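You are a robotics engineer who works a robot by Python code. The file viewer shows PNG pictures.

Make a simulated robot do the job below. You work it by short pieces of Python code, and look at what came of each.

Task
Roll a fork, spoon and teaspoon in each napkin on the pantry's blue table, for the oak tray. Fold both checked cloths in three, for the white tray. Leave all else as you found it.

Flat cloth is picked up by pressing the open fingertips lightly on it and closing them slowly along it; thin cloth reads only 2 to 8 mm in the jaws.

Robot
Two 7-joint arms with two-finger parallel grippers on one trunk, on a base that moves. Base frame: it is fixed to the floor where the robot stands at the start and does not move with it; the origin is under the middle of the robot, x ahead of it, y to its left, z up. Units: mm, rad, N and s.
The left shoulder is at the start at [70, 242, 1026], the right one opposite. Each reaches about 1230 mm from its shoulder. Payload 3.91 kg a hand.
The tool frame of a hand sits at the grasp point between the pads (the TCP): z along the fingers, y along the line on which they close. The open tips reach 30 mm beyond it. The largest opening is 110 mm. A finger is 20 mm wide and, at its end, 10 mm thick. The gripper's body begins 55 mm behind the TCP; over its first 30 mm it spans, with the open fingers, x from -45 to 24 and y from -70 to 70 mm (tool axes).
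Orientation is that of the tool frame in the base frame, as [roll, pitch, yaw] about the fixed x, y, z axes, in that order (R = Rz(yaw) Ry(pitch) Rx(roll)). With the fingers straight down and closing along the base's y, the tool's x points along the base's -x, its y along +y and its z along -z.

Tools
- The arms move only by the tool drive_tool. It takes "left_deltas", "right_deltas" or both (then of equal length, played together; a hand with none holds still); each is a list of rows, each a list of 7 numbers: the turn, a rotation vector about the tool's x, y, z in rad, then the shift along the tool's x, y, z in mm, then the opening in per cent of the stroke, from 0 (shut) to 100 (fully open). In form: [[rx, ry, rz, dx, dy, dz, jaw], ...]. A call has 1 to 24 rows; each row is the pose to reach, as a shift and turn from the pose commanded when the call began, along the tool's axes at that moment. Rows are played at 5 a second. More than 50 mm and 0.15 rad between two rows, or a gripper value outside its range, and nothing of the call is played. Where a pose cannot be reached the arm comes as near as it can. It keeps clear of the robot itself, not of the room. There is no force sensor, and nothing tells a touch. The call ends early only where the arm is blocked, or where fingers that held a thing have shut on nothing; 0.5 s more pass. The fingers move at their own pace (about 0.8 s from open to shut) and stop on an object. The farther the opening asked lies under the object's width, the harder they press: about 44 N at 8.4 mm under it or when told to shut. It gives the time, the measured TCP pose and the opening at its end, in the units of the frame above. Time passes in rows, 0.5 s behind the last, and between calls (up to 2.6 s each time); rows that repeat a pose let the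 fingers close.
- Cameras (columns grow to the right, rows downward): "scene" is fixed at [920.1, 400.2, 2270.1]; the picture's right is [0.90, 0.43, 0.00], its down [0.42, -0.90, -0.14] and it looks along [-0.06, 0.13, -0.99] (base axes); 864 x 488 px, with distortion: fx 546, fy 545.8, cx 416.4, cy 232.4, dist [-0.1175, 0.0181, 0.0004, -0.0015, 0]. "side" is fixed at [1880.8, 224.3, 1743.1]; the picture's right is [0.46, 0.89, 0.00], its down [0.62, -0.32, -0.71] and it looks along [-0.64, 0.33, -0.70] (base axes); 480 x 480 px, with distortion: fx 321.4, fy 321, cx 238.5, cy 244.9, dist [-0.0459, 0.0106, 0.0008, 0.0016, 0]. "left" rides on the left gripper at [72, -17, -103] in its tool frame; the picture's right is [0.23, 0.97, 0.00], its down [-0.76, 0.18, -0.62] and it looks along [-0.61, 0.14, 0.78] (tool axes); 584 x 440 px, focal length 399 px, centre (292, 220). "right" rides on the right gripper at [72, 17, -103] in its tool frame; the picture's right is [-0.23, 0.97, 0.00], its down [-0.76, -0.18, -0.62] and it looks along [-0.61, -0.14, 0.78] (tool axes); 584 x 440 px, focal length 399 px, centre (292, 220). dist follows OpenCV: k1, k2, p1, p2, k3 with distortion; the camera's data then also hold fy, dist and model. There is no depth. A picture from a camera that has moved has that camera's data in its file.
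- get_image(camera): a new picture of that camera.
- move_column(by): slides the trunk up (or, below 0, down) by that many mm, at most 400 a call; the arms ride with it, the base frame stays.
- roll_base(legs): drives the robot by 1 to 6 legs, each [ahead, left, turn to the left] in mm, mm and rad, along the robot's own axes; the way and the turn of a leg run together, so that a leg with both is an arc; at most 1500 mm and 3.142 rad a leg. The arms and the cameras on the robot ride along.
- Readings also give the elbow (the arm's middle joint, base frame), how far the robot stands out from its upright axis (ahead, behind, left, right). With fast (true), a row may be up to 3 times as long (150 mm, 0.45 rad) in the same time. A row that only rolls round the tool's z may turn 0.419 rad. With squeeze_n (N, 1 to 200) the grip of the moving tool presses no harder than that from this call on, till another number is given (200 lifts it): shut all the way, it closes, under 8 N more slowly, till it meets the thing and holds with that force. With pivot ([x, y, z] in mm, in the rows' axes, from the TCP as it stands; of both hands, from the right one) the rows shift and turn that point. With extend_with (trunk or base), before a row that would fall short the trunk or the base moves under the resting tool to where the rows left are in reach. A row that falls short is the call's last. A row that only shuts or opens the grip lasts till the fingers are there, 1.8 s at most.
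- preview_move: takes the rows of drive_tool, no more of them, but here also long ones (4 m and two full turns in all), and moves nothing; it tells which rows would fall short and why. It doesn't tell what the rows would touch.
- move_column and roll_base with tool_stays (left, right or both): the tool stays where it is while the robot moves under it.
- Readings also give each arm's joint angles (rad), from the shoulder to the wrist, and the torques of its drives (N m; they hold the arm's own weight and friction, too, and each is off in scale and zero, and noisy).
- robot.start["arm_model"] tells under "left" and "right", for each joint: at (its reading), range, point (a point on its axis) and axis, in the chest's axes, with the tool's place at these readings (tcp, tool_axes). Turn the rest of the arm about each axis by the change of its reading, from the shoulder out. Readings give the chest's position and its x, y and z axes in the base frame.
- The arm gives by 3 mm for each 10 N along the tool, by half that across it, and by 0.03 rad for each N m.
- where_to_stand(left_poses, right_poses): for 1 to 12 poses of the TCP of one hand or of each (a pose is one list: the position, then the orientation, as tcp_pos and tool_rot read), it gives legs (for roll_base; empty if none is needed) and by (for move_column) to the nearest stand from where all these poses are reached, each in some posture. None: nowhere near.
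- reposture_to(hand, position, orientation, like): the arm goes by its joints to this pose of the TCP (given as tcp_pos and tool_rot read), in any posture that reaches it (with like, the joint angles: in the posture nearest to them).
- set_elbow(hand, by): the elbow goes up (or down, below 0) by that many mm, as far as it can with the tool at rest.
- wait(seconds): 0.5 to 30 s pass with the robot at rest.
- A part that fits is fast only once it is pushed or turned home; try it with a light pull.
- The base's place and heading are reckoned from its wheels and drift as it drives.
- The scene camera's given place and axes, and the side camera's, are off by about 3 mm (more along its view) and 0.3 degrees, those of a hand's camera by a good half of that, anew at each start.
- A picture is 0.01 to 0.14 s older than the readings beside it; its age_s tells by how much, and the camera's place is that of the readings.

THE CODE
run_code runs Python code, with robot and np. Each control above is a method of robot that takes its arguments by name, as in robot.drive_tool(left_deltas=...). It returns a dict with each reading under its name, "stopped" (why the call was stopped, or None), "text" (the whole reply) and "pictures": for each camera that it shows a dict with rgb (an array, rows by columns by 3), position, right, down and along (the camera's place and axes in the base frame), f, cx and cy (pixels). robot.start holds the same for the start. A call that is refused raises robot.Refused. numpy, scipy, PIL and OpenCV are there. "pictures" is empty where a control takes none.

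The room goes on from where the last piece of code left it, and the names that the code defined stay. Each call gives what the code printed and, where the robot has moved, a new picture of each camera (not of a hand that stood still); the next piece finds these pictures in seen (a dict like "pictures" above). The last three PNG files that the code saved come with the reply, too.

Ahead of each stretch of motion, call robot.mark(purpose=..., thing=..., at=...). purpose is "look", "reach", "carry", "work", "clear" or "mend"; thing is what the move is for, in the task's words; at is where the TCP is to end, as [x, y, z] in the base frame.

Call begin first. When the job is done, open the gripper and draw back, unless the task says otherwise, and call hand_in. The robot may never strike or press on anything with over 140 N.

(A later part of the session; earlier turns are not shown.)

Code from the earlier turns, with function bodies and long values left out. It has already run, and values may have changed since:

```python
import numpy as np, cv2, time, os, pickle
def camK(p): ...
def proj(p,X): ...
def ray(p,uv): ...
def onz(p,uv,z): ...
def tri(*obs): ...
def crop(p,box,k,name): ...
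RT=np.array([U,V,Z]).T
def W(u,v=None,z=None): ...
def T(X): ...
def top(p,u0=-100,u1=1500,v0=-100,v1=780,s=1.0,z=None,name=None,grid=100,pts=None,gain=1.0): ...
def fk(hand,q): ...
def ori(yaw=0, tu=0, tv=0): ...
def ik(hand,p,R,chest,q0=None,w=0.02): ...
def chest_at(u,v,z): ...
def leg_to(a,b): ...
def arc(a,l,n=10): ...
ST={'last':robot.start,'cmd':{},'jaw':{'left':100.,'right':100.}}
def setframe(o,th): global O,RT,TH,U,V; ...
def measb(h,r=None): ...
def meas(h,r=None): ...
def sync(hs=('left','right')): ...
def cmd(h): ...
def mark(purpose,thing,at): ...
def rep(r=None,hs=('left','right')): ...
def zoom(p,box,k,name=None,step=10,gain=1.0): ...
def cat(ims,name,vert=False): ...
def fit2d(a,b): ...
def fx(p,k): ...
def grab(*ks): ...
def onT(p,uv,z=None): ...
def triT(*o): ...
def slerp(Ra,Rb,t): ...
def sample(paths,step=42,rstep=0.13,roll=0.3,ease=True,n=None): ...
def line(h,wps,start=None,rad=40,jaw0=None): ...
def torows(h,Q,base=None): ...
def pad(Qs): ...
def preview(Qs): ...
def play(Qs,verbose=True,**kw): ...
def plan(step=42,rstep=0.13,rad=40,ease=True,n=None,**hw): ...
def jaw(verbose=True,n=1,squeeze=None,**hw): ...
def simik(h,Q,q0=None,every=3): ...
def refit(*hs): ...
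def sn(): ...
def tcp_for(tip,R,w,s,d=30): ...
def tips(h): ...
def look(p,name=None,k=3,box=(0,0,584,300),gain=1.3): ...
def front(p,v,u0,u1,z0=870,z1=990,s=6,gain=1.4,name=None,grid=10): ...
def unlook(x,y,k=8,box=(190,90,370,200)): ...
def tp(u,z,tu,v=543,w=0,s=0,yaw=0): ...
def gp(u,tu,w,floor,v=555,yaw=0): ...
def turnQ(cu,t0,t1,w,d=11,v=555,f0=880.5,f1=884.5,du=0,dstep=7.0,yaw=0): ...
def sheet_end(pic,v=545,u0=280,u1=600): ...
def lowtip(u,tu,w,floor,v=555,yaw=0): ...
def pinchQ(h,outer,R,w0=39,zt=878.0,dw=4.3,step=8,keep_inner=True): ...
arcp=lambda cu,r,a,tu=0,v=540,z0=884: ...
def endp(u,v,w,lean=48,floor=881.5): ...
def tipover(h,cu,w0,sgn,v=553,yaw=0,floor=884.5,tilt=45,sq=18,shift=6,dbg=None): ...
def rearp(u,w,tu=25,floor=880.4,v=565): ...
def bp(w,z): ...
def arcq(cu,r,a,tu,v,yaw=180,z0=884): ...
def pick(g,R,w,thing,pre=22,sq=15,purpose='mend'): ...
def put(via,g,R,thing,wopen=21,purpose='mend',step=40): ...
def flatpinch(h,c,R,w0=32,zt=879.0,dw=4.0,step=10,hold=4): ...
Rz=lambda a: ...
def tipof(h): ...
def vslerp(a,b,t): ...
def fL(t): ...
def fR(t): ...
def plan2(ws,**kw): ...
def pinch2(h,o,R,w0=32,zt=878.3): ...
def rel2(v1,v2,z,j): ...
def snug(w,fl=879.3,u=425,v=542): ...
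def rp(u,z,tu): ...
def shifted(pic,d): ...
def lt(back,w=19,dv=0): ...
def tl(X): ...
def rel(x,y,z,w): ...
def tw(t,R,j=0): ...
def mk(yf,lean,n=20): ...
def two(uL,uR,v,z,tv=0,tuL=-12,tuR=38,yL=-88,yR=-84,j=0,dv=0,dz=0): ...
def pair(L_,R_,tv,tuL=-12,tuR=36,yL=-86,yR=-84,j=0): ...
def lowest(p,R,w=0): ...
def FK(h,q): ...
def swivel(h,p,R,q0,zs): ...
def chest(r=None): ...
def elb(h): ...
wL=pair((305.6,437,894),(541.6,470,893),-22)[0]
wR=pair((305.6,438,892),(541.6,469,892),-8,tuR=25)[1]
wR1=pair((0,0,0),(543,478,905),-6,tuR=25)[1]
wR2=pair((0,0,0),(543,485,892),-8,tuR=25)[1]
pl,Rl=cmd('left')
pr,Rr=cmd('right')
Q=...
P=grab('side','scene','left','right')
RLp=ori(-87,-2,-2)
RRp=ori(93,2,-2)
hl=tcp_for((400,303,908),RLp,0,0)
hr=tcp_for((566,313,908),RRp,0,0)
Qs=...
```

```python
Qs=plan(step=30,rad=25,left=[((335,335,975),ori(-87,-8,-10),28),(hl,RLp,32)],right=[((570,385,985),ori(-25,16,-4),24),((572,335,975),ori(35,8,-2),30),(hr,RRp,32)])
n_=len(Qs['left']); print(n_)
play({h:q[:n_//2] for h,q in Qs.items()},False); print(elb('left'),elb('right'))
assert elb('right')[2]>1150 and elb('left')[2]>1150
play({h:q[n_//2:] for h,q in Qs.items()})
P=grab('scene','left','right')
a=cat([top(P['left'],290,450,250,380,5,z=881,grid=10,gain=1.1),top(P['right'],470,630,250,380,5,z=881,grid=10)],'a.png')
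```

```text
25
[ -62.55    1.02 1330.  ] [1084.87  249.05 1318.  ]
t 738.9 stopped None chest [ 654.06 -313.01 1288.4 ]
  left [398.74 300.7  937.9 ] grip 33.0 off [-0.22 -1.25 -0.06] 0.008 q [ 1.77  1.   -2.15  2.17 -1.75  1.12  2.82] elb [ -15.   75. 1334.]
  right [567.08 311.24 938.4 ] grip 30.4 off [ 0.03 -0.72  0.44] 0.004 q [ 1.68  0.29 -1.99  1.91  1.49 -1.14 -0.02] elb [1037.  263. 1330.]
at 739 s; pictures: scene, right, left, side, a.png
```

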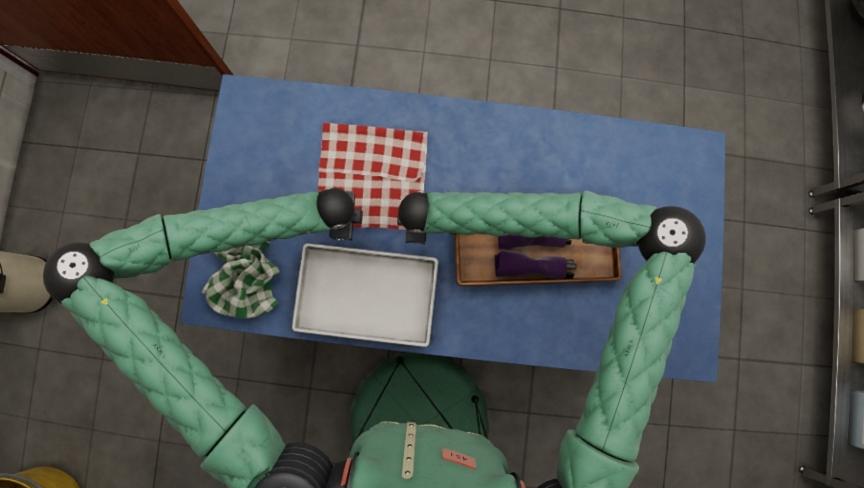

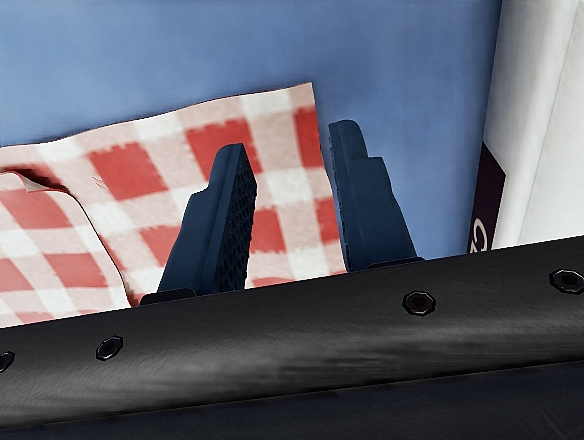

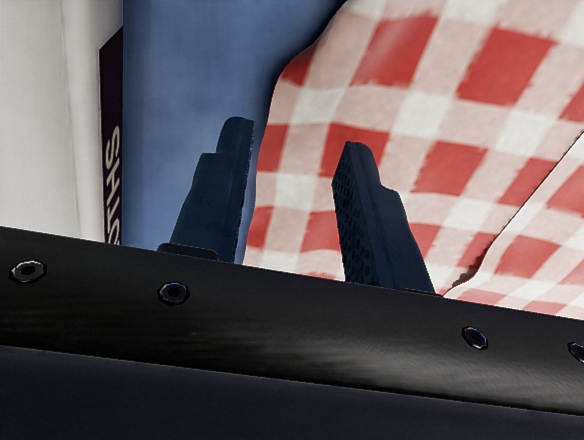

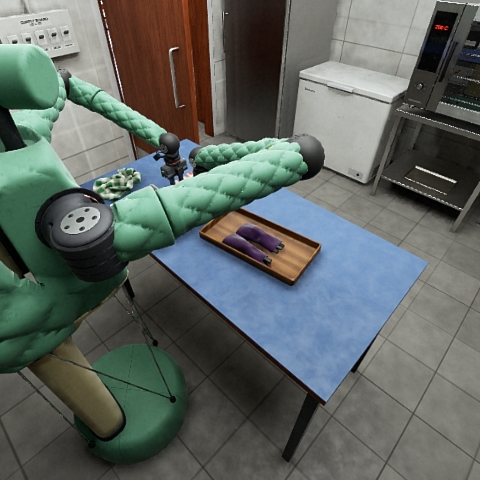

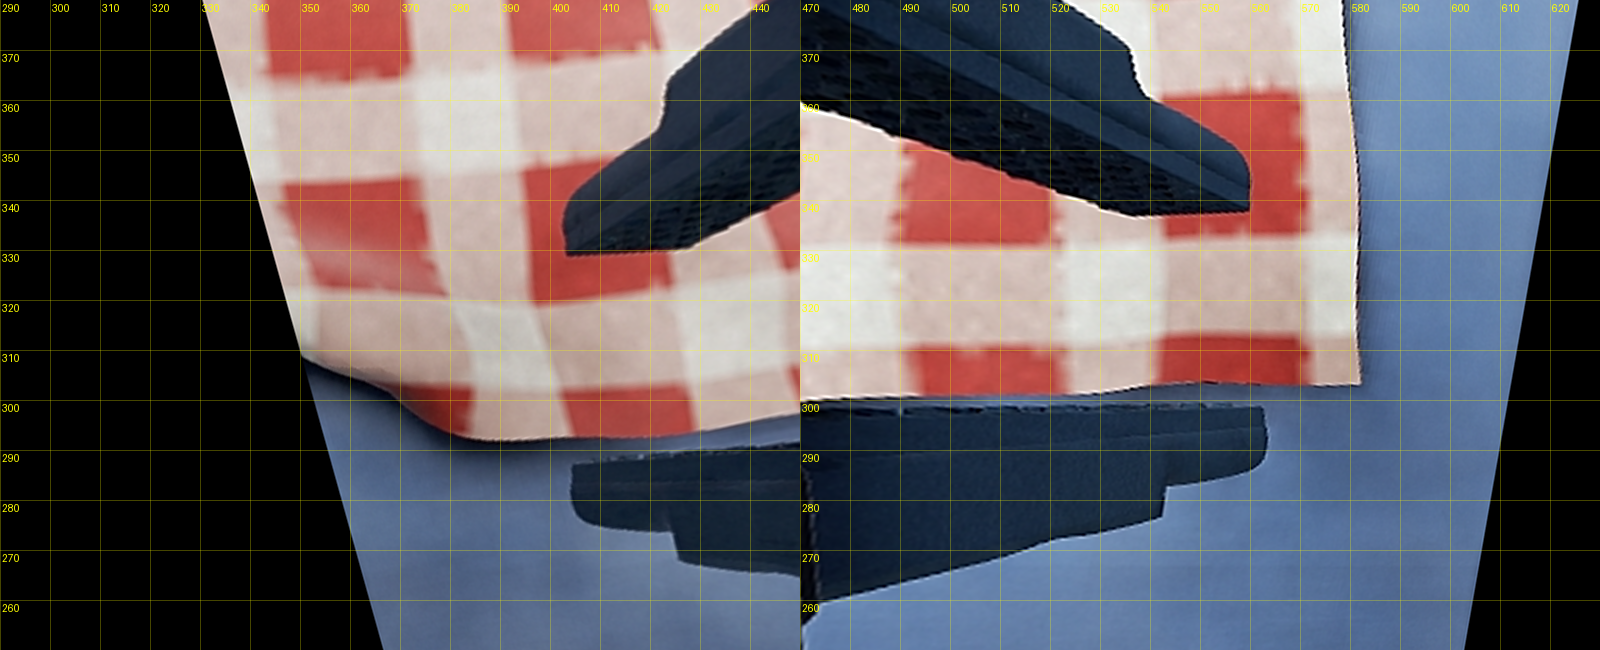

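```python
mark('work','red checked cloth',[392,540,922])
QL=pinch2('left',(398,287),RLp,w0=32,zt=878.4); QR=pinch2('right',(566,299),RRp,w0=32,zt=878.4)
print(len(QL),len(QR))
play({'left':QL,'right':QR},squeeze_n=22)
tL,tR=tipof('left'),tipof('right'); print(tL,tR)
def pr2(L_,R_,tv): return pair(L_,R_,tv,tuL=-2,tuR=2,yL=-88,yR=92)
play(plan2([pr2(tL+[-1,2,16],tR+[0,2,16],-3),pr2(tL+[-3,26,62],tR+[-1,24,58],-6)],step=16,rad=10))
P=grab('scene','left','right','side')
a=top(P['scene'],200,680,230,680,2.5,z=885,grid=20,name='a.png',gain=1.2)
b=cat([look(P['left'],k=2,box=(100,0,500,300),gain=1.1),look(P['right'],k=2,box=(100,0,500,300),gain=1.0)],'b.png')
```

```text
15 15
t 742.7 stopped None chest [ 654.23 -313.71 1290.9 ]
  left [395.84 310.64 910.9 ] grip 2.6 off [ 0.2  -0.52  1.51] 0.007 q [ 1.68  1.   -2.1   2.12 -1.79  1.13  2.8 ] elb [ -13.   80. 1308.]
  right [565.24 321.75 911.8 ] grip 2.1 off [-0.49 -1.42  2.39] 0.002 q [ 1.64  0.28 -2.01  1.87  1.46 -1.11 -0.03] elb [1029.  266. 1314.]
[396.68 312.21 879.42] [564.68 324.21 879.45]
t 744.3 stopped None chest [ 653.87 -312.94 1290.5 ]
  left [392.85 334.07 972.1 ] grip 2.6 off [ 0.22 -1.    0.86] 0.004 q [ 1.76  1.02 -2.06  2.14 -1.76  1.16  2.77] elb [ -21.   67. 1333.]
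  right [563.82 343.95 968.6 ] grip 1.8 off [-0.9  -1.13  1.33] 0.006 q [ 1.72  0.29 -1.98  1.89  1.48 -1.14 -0.02] elb [1035.  261. 1353.]
at 744 s; pictures: scene, right, left, side, a.png, b.png
```

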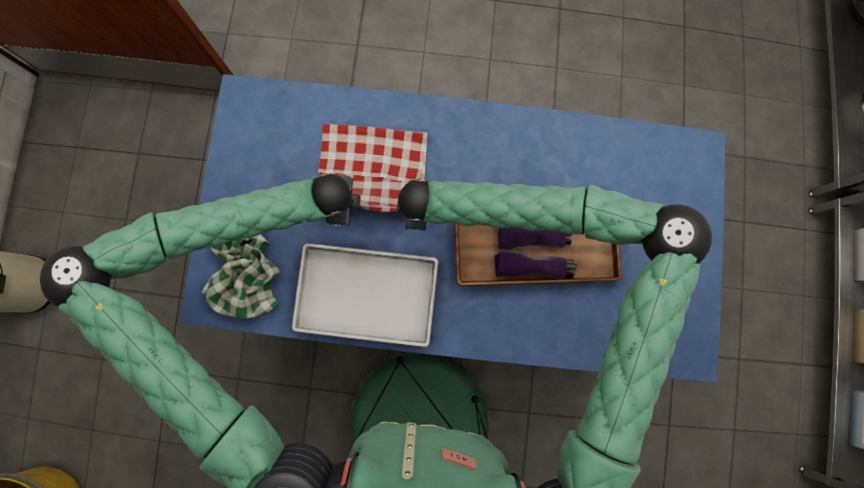

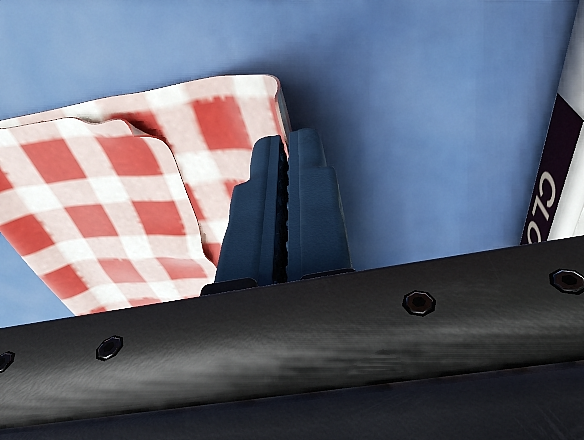

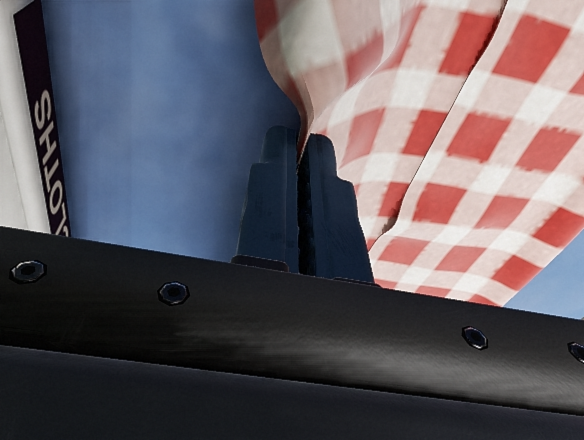

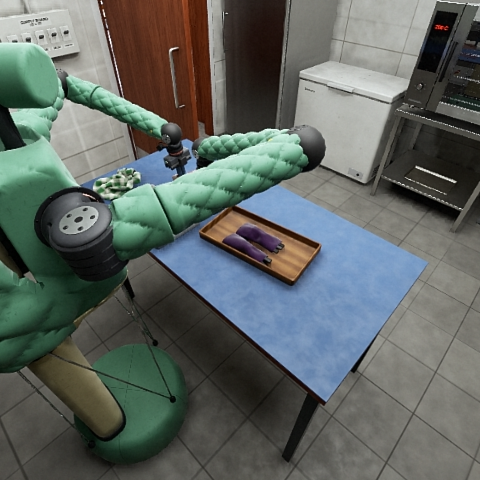

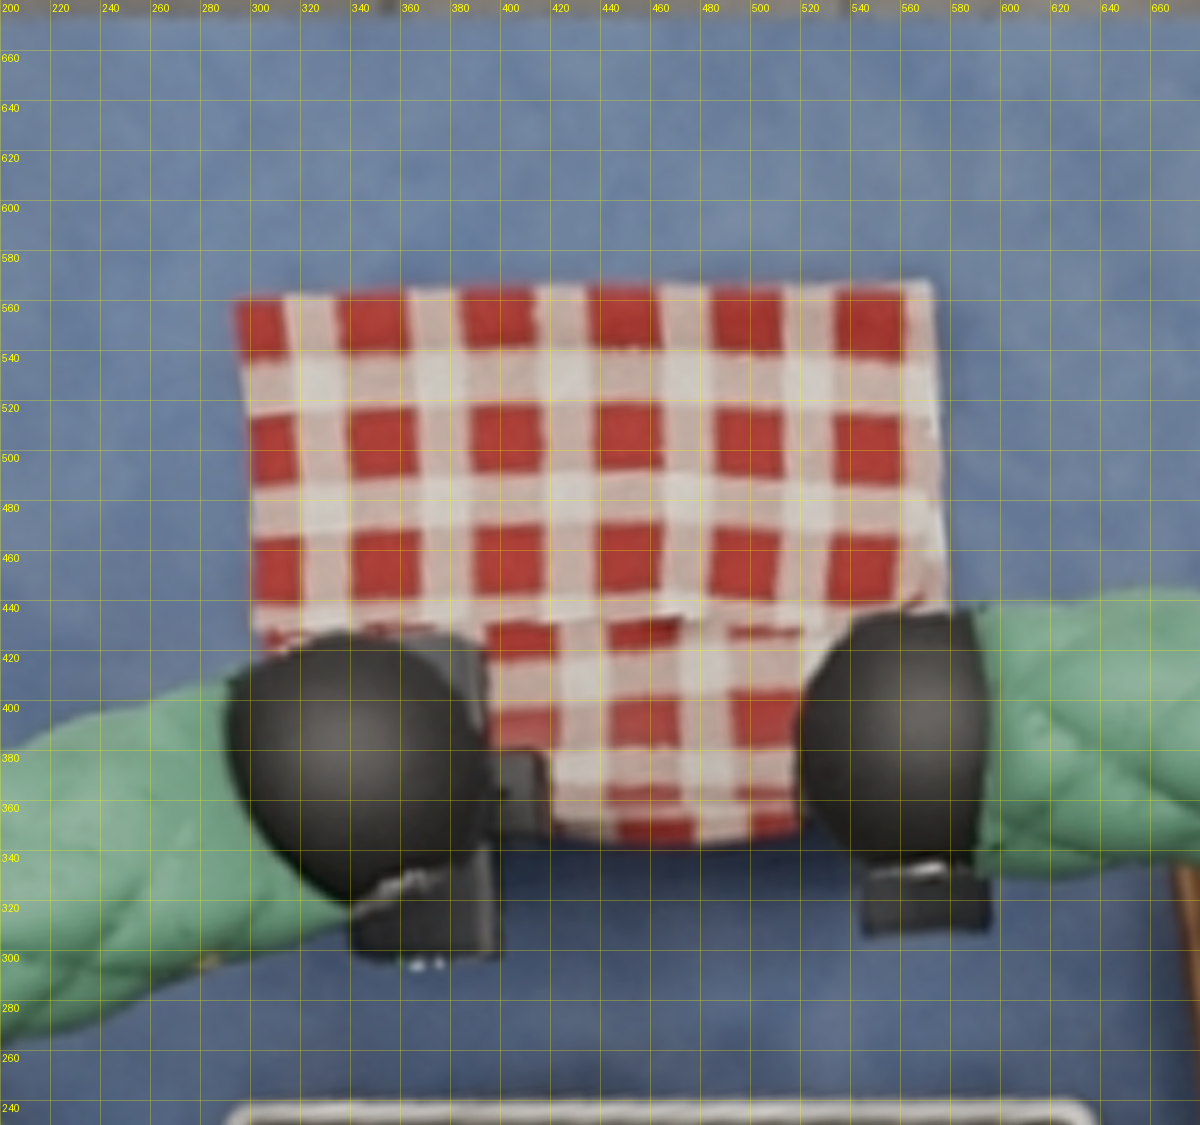

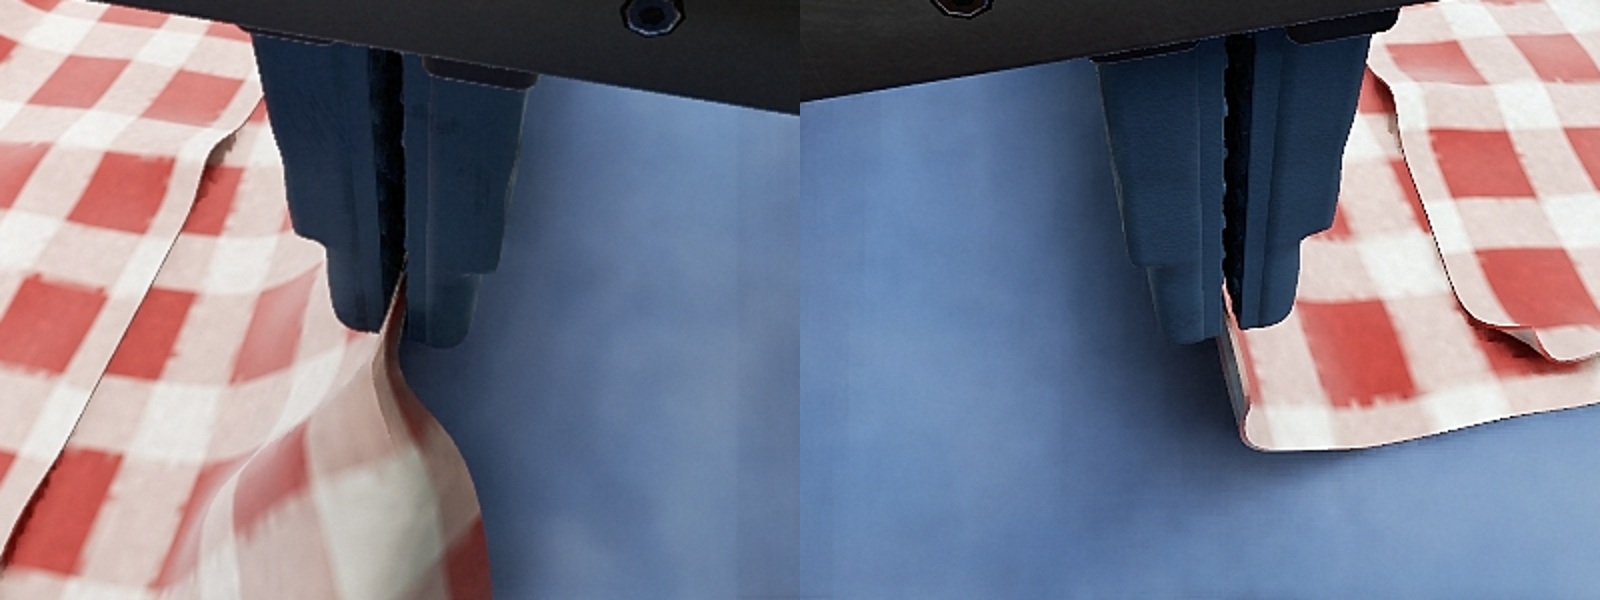

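```python
Qs=plan2([pr2((393,385,972),(563,392,968),2),pr2((392,440,980),(562,444,974),16),pr2((391,495,955),(561,496,950),30)],step=20,rad=18)
r=preview(Qs); assert 'every row' in r['text']
play(Qs)
P=grab('scene','left','right','side')
a=top(P['scene'],200,680,330,680,2.5,z=910,grid=20,name='a.png',gain=1.2)
b=cat([look(P['left'],k=2,box=(100,0,500,300),gain=1.1),look(P['right'],k=2,box=(100,0,500,300),gain=1.0)],'b.png')
```

```text
every row is in reach
t 747.0 stopped None chest [ 654.3  -308.93 1288.6 ]
  left [390.03 508.5  982.1 ] grip 2.6 off [ 0.07 -1.49  1.14] 0.008 q [ 1.66  0.68 -1.98  1.38 -1.09  1.62  2.26] elb [ 113.  198. 1316.]
  right [561.39 509.69 977.4 ] grip 1.8 off [-0.66 -1.3   1.44] 0.006 q [ 1.55  0.13 -1.82  1.11  2.1  -1.61 -0.68] elb [ 948.  279. 1268.]
at 747 s; pictures: scene, right, left, side, a.png, b.png
```

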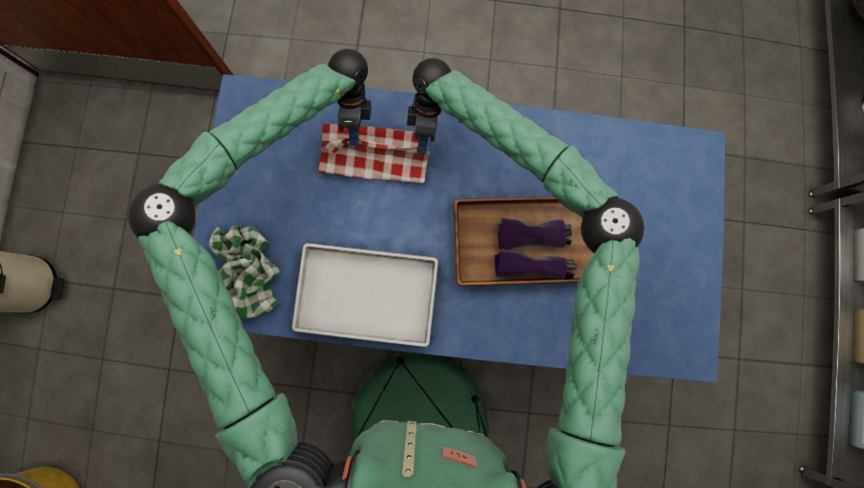

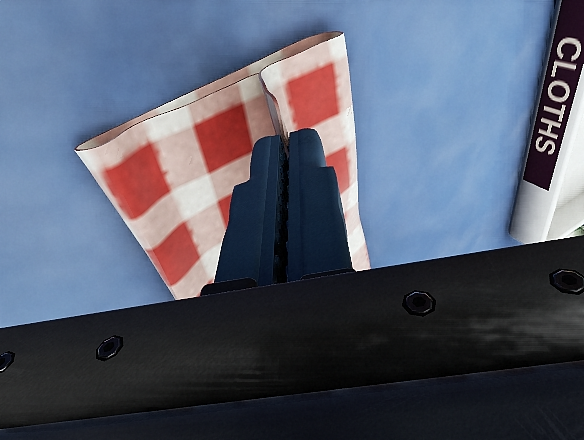

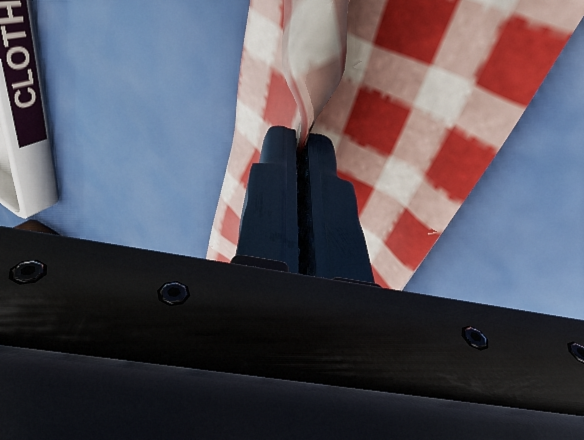

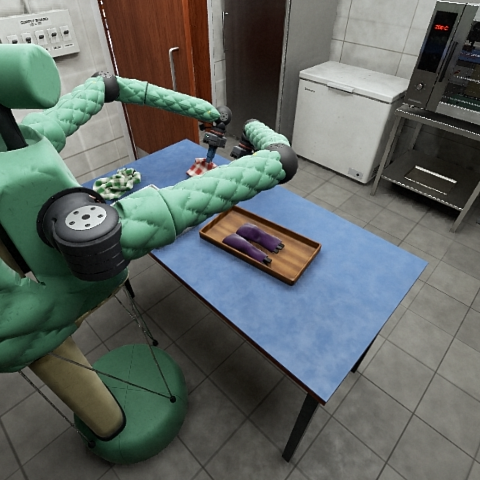

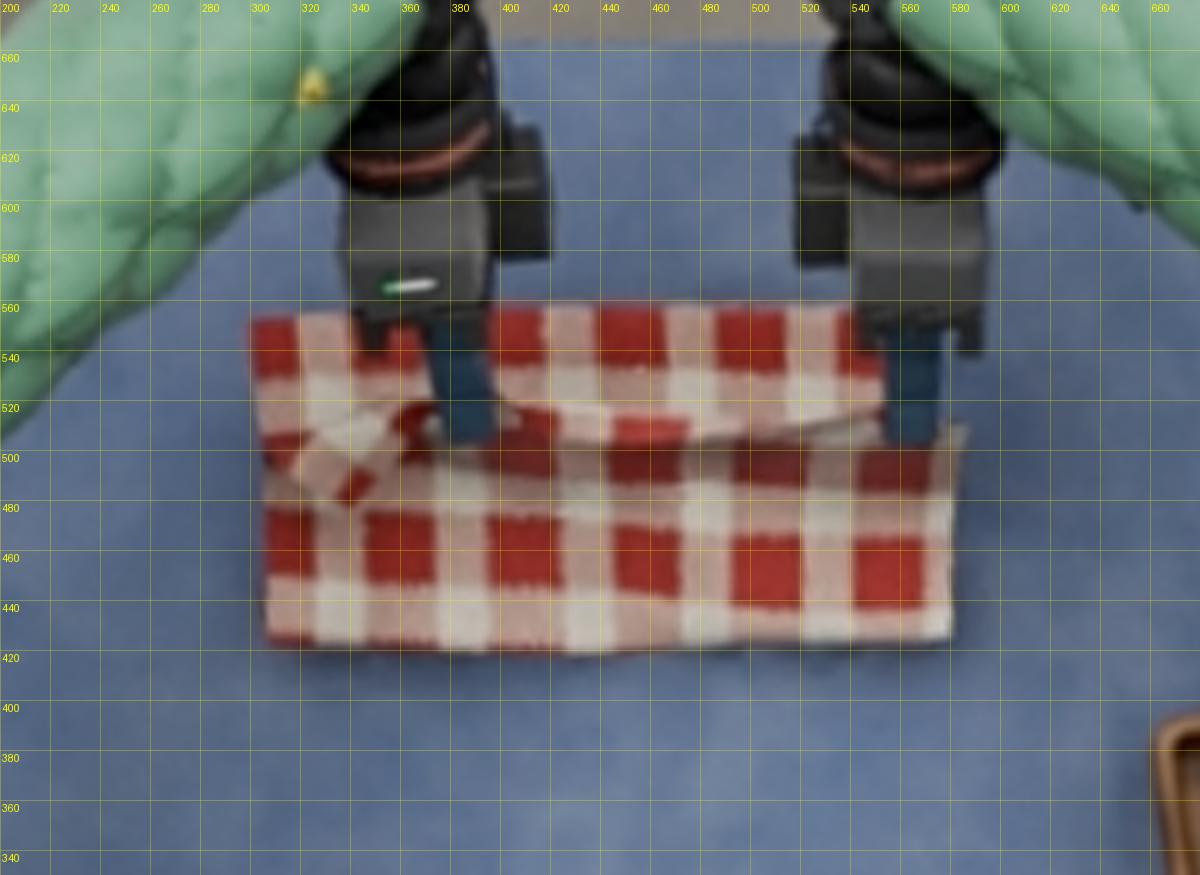

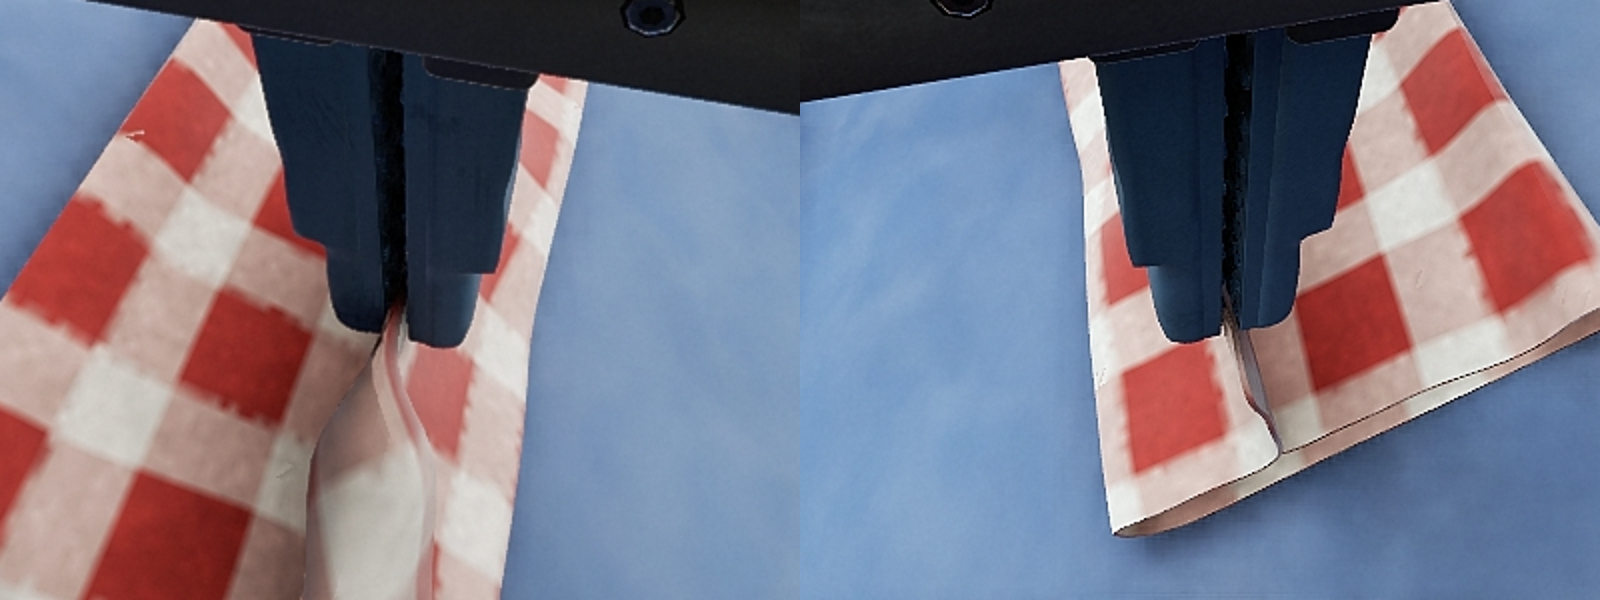

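```python
Qs=plan2([pr2((391,522,922),(560,520,920),34),pr2((391,535,893.5),(560,532,893.5),35)],step=14,rad=10)
play(Qs,False)
P1=grab('scene')
mark('clear','red checked cloth',[380,600,960])
pl,Rl=cmd('left'); pr,Rr=cmd('right')
seq=[(0,2.5),(0,2.5),(12,1),(26,0),(40,6),(52,28)]
play({'left':[(pl+[0,a_,b_],Rl,14) for a_,b_ in seq],'right':[(pr+[0,a_,b_],Rr,14) for a_,b_ in seq]})
P=grab('scene','left','right','side')
a=cat([top(P1['scene'],260,620,390,620,2.5,z=886,grid=20,gain=1.2),top(P['scene'],260,620,390,620,2.5,z=886,grid=20,gain=1.2)],'a.png',vert=True)
b=cat([look(P['left'],k=2,box=(100,0,500,300),gain=1.1),look(P['right'],k=2,box=(100,0,584,300),gain=1.0)],'b.png')
```

```text
t 750.6 stopped None chest [ 654.29 -309.25 1289.4 ]
  left [389.88 602.39 947.2 ] grip 13.5 off [-0.07 -1.81  1.14] 0.003 q [ 1.56  0.47 -1.97  0.93 -1.05  1.77  2.04] elb [ 214.  252. 1269.]
  right [561.05 599.91 947.3 ] grip 13.8 off [ 0.   -1.28  1.24] 0.003 q [ 1.45 -0.12 -1.81  0.5   2.08 -1.84 -0.99] elb [ 813.  270. 1216.]
at 751 s; pictures: scene, right, left, side, a.png, b.png
```

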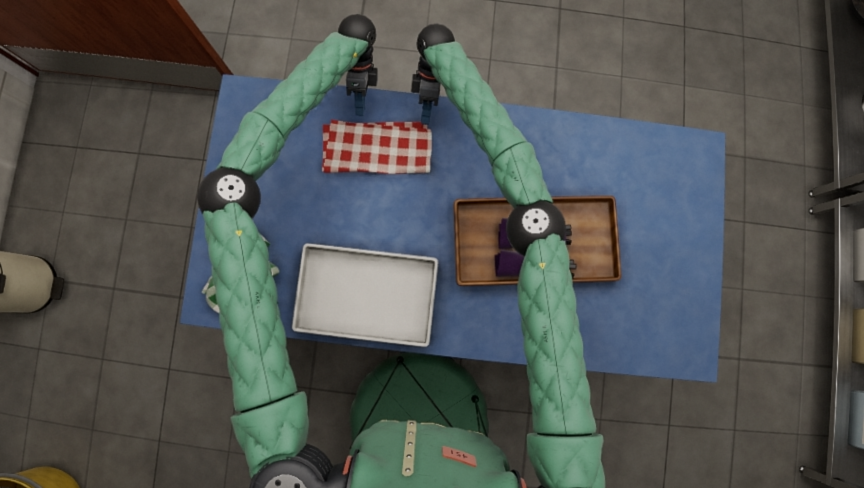

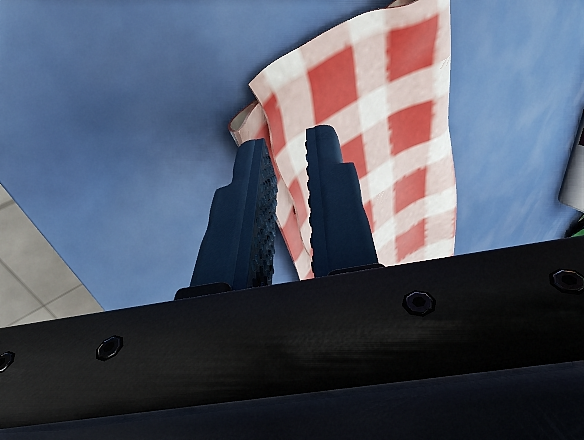

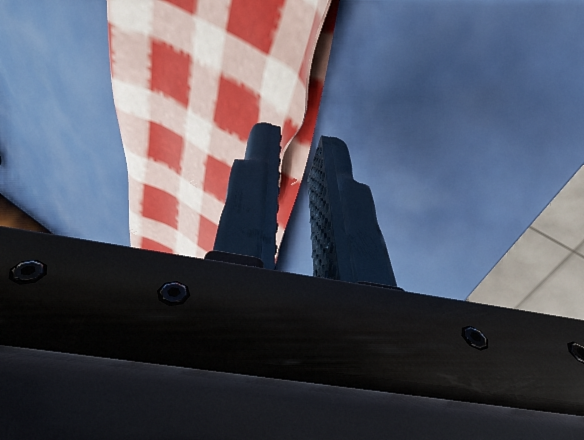

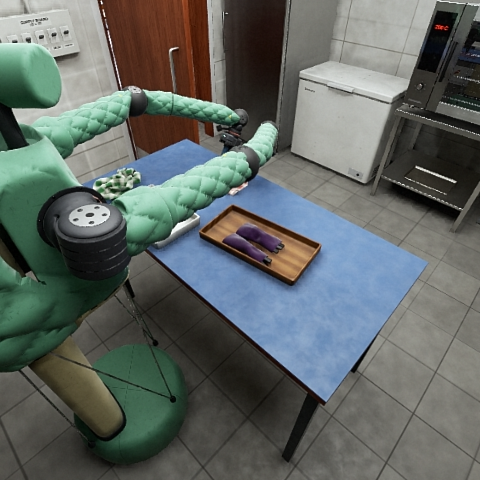

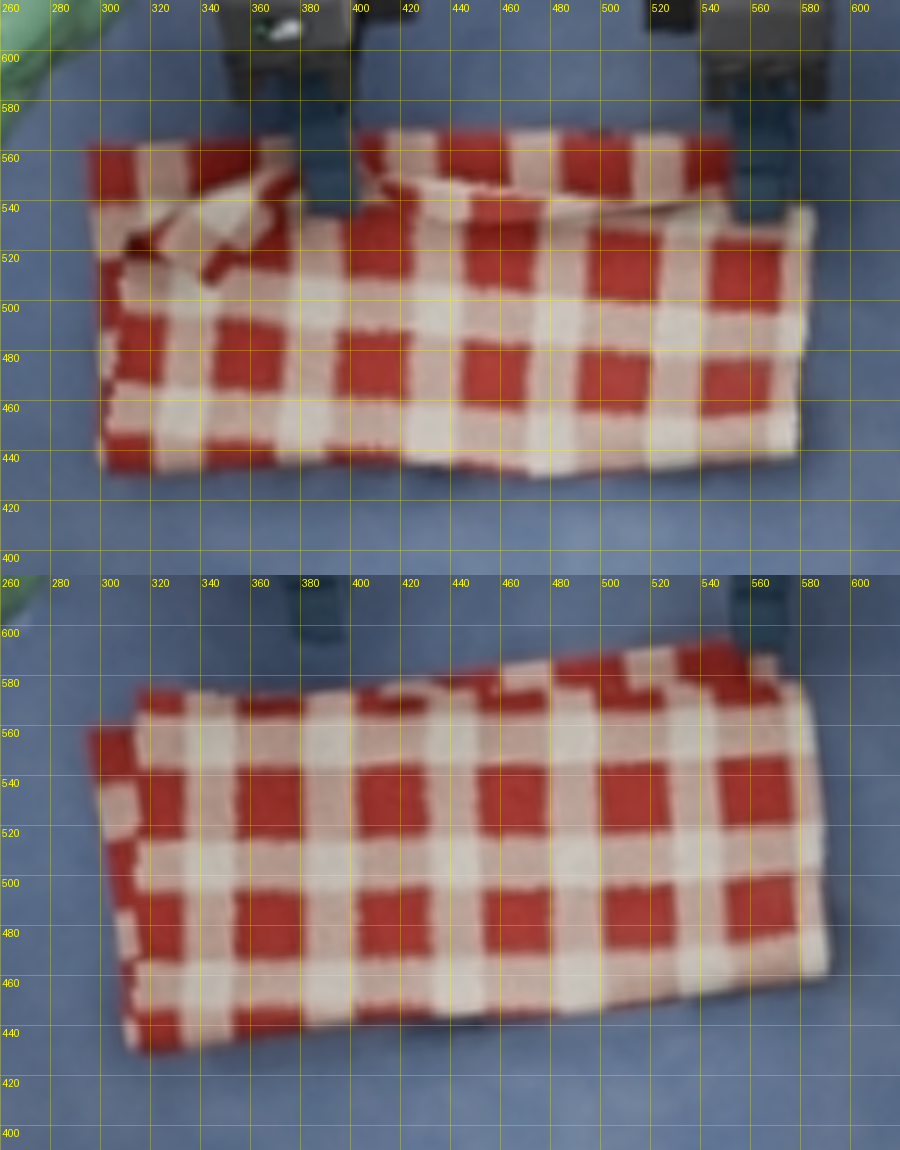

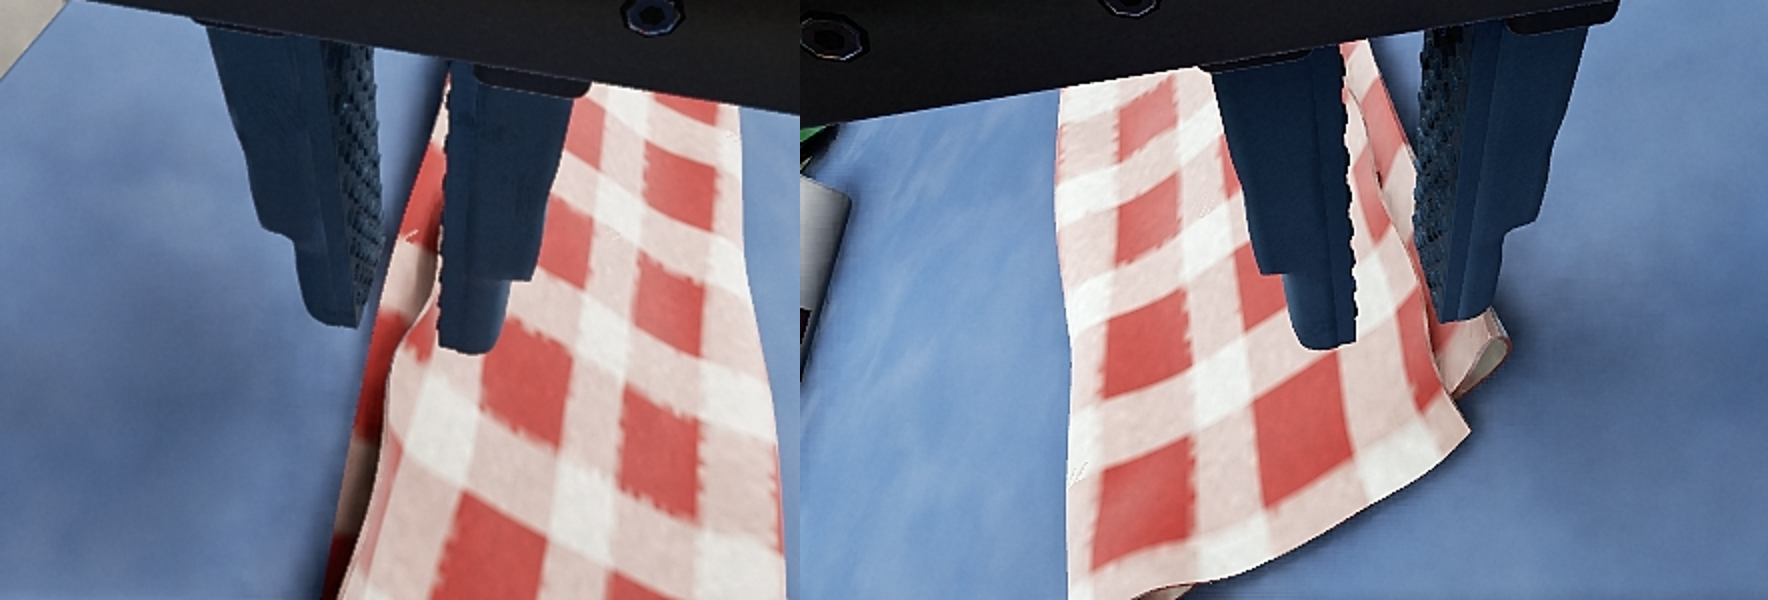

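```python
mark('reach','red checked cloth',[312,497,940])
RLc=ori(-173.7,-3); RRc=ori(6.3,3)
hl=tcp_for((314,498,912),RLc,0,0); hr=tcp_for((568,524,912),RRc,0,0)
Qs=plan(step=30,rad=25,left=[((350,560,985),ori(-125,-3,18),30),(hl,RLc,42)],right=[((567,570,985),ori(52,3,18),30),(hr,RRc,42)])
r=preview(Qs); assert 'every row' in r['text']
play(Qs)
P=grab('scene','left','right')
a=cat([top(P['left'],270,400,420,590,5,z=883,grid=10,gain=1.1),top(P['right'],490,620,440,610,5,z=883,grid=10)],'a.png')
b=top(P['scene'],270,660,-10,270,3,z=919,grid=20,name='b.png')
```

```text
every row is in reach
t 754.6 stopped None chest [ 653.31 -311.02 1289.  ]
  left [311.9  497.12 942.7 ] grip 42.4 off [-0.53 -0.88  0.74] 0.002 q [ 1.61  0.93 -1.91  1.66 -1.54  1.23  0.84] elb [  11.  108. 1292.]
  right [568.98 522.86 942.4 ] grip 42.9 off [-0.59 -1.14  0.44] 0.004 q [ 1.73  0.16 -2.1   1.39  1.86 -1.06  0.98] elb [ 968.  273. 1355.]
at 755 s; pictures: scene, right, left, side, a.png, b.png
```

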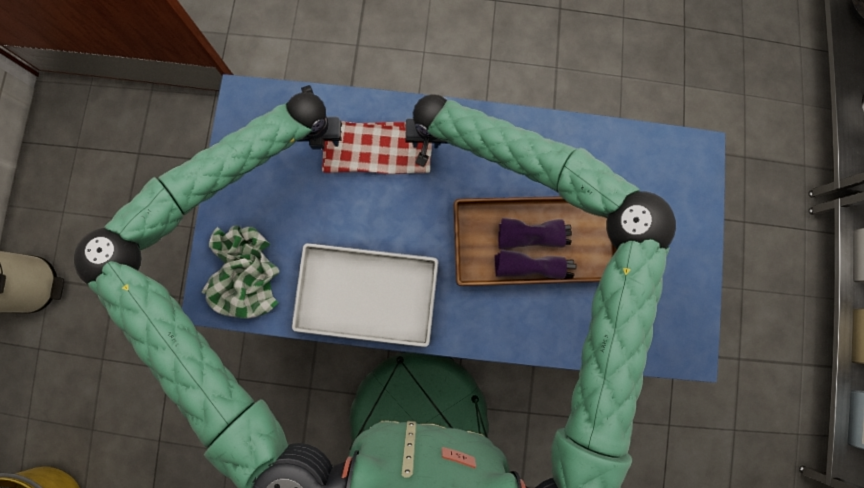

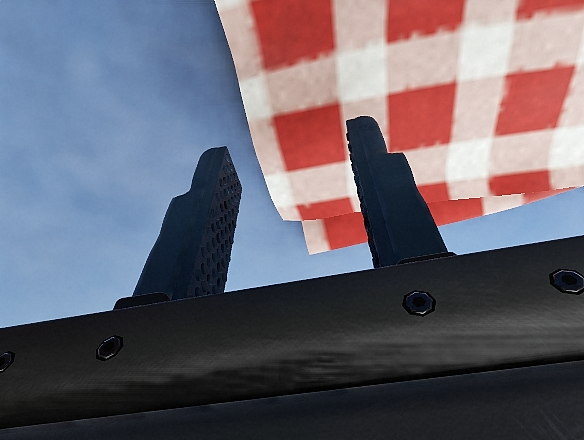

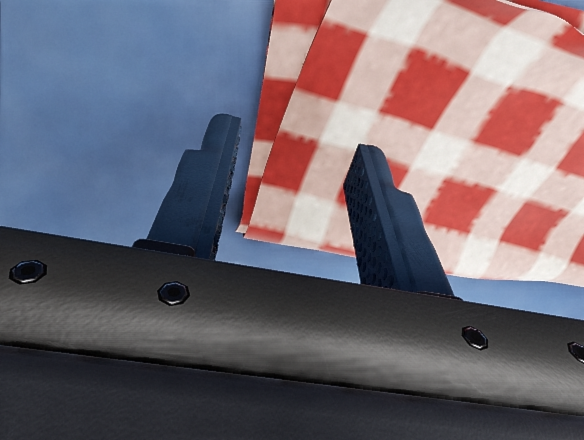

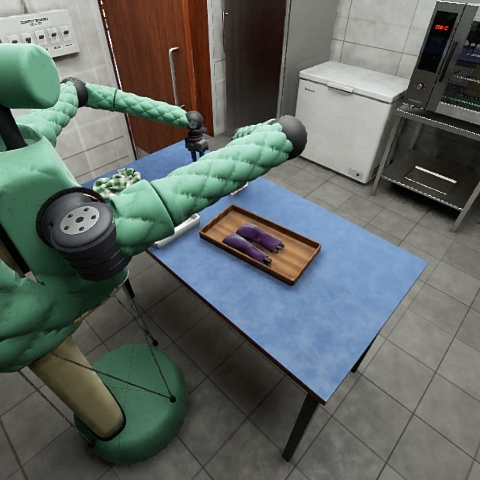

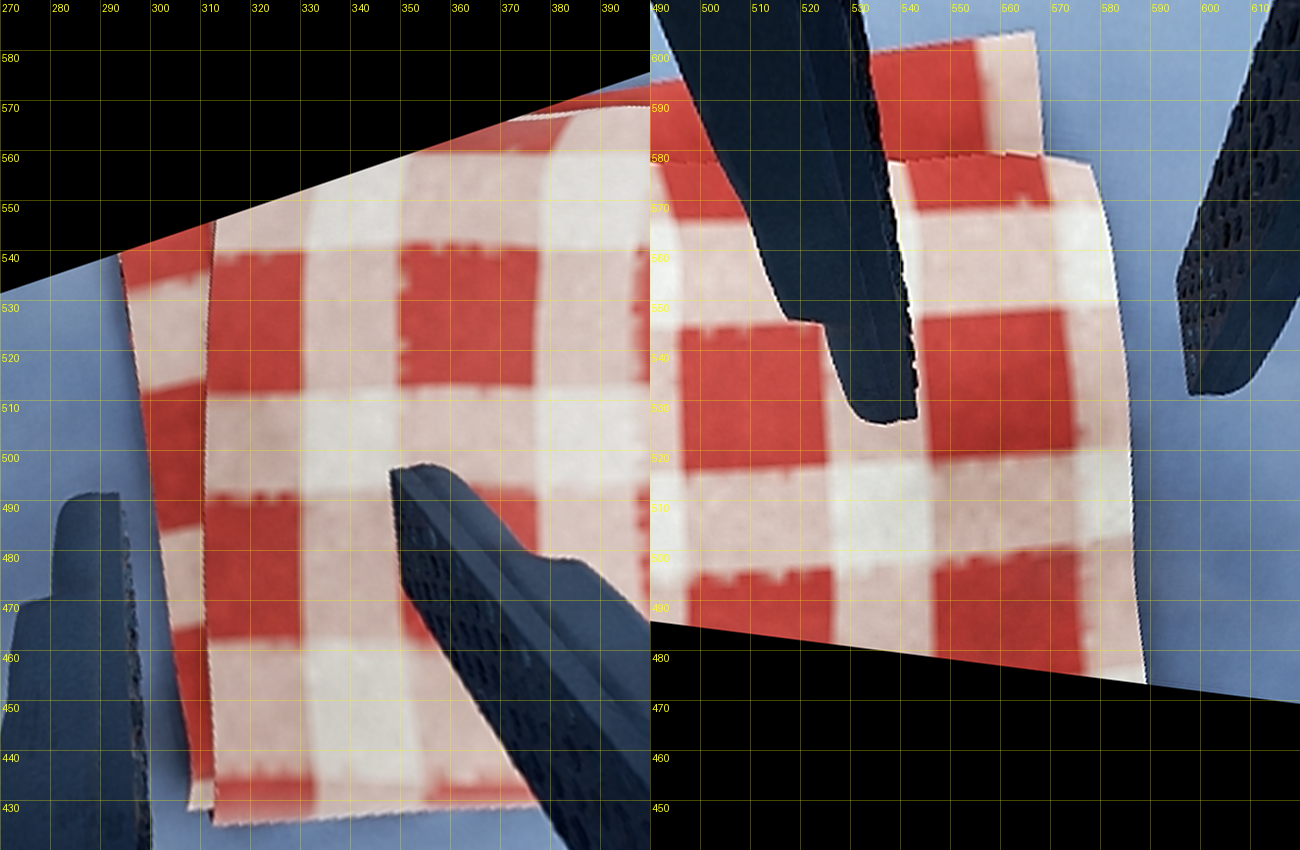

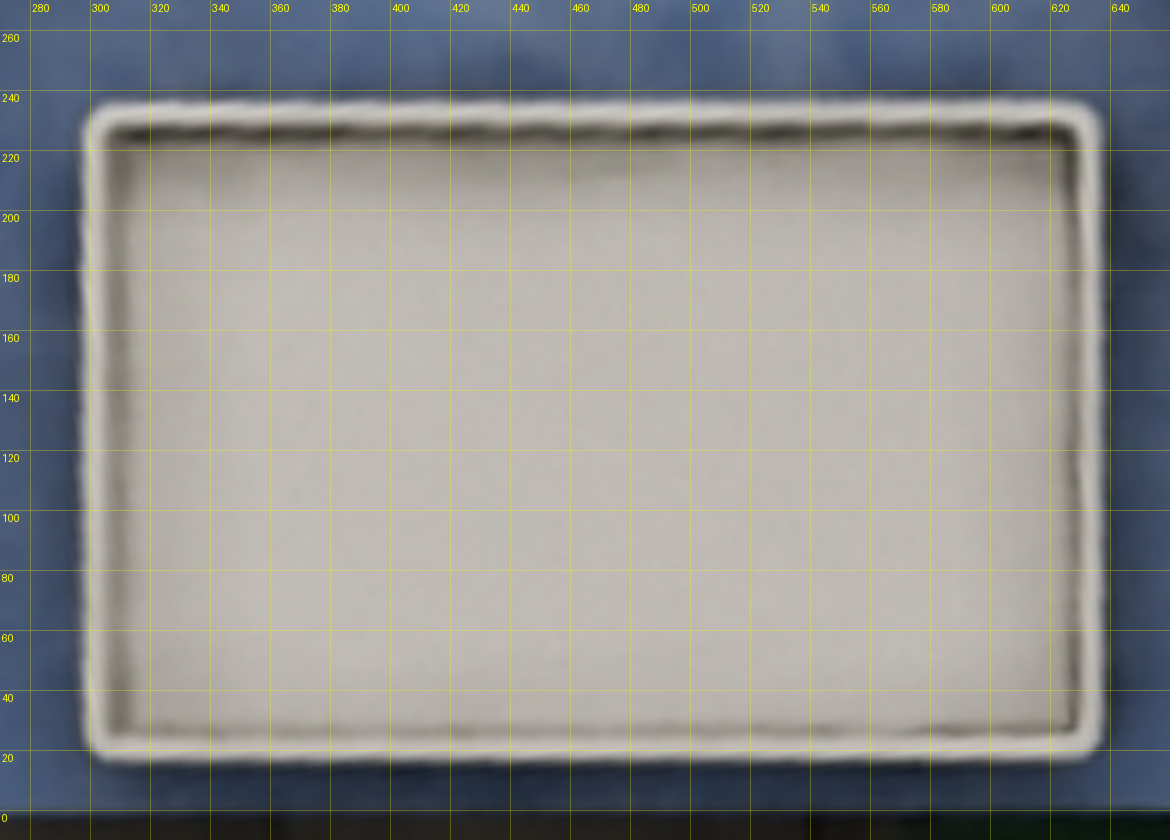

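```python
mark('reach','red checked cloth',[331,499,909])
QL=pinch2('left',(295.5,495),RLc,w0=43,zt=878.2); QR=pinch2('right',(590,527),RRc,w0=43,zt=878.2)
play({'left':QL,'right':QR},squeeze_n=22)
tL,tR=tipof('left'),tipof('right'); print(tL,tR,np.linalg.norm(tL-tR))
mark('carry','red checked cloth',[360,125,925])
def pc(L_,R_,yaw,tu=3,j=0):
    RL=ori(yaw-180,-tu); RR=ori(yaw,tu)
    return (tcp_for(L_,RL,0,0),RL,j),(tcp_for(R_,RR,0,0),RR,j)
ax=(tR-tL)/np.linalg.norm(tR-tL)
play(plan2([pc(tL+[0,0,12]-ax*1.5,tR+[0,0,12]+ax*1.5,6.3,5),pc(tL+[0,-3,55]-ax*3,tR+[0,-3,55]+ax*3,6.3,12)],step=14,rad=10))
P=grab('scene','left','right','side')
a=top(P['scene'],260,620,390,620,2.5,z=930,grid=20,gain=1.2,name='a.png')
b=cat([look(P['left'],k=2,box=(100,0,584,300),gain=1.1),look(P['right'],k=2,box=(100,0,584,300),gain=1.0)],'b.png')
```

```text
t 759.0 stopped None chest [ 653.79 -312.59 1287.6 ]
  left [331.6  498.41 912.9 ] grip 3.9 off [ 1.65 -0.57  3.59] 0.011 q [ 1.58  0.9  -1.92  1.64 -1.56  1.18  0.86] elb [  23.  123. 1280.]
  right [554.06 522.35 913.3 ] grip 11.2 off [-1.49 -0.66  3.99] 0.007 q [ 1.69  0.13 -2.11  1.35  1.85 -1.03  0.98] elb [ 951.  278. 1334.]
[331.52 498.98 879.35] [553.98 523.02 879.35] 223.75188471888245
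t 760.5 stopped None chest [ 653.72 -311.06 1289.4 ]
  left [324.22 494.66 963.9 ] grip 4.4 off [ 1.92 -1.    0.2 ] 0.006 q [ 1.59  0.97 -1.84  1.67 -1.42  1.17  0.77] elb [  -2.   94. 1287.]
  right [561.46 518.73 963.8 ] grip 3.1 off [-1.74 -1.61  0.1 ] 0.007 q [ 1.71  0.23 -2.03  1.44  1.89 -0.97  0.94] elb [1004.  269. 1348.]
at 763 s; pictures: scene, right, left, side, a.png, b.png
```

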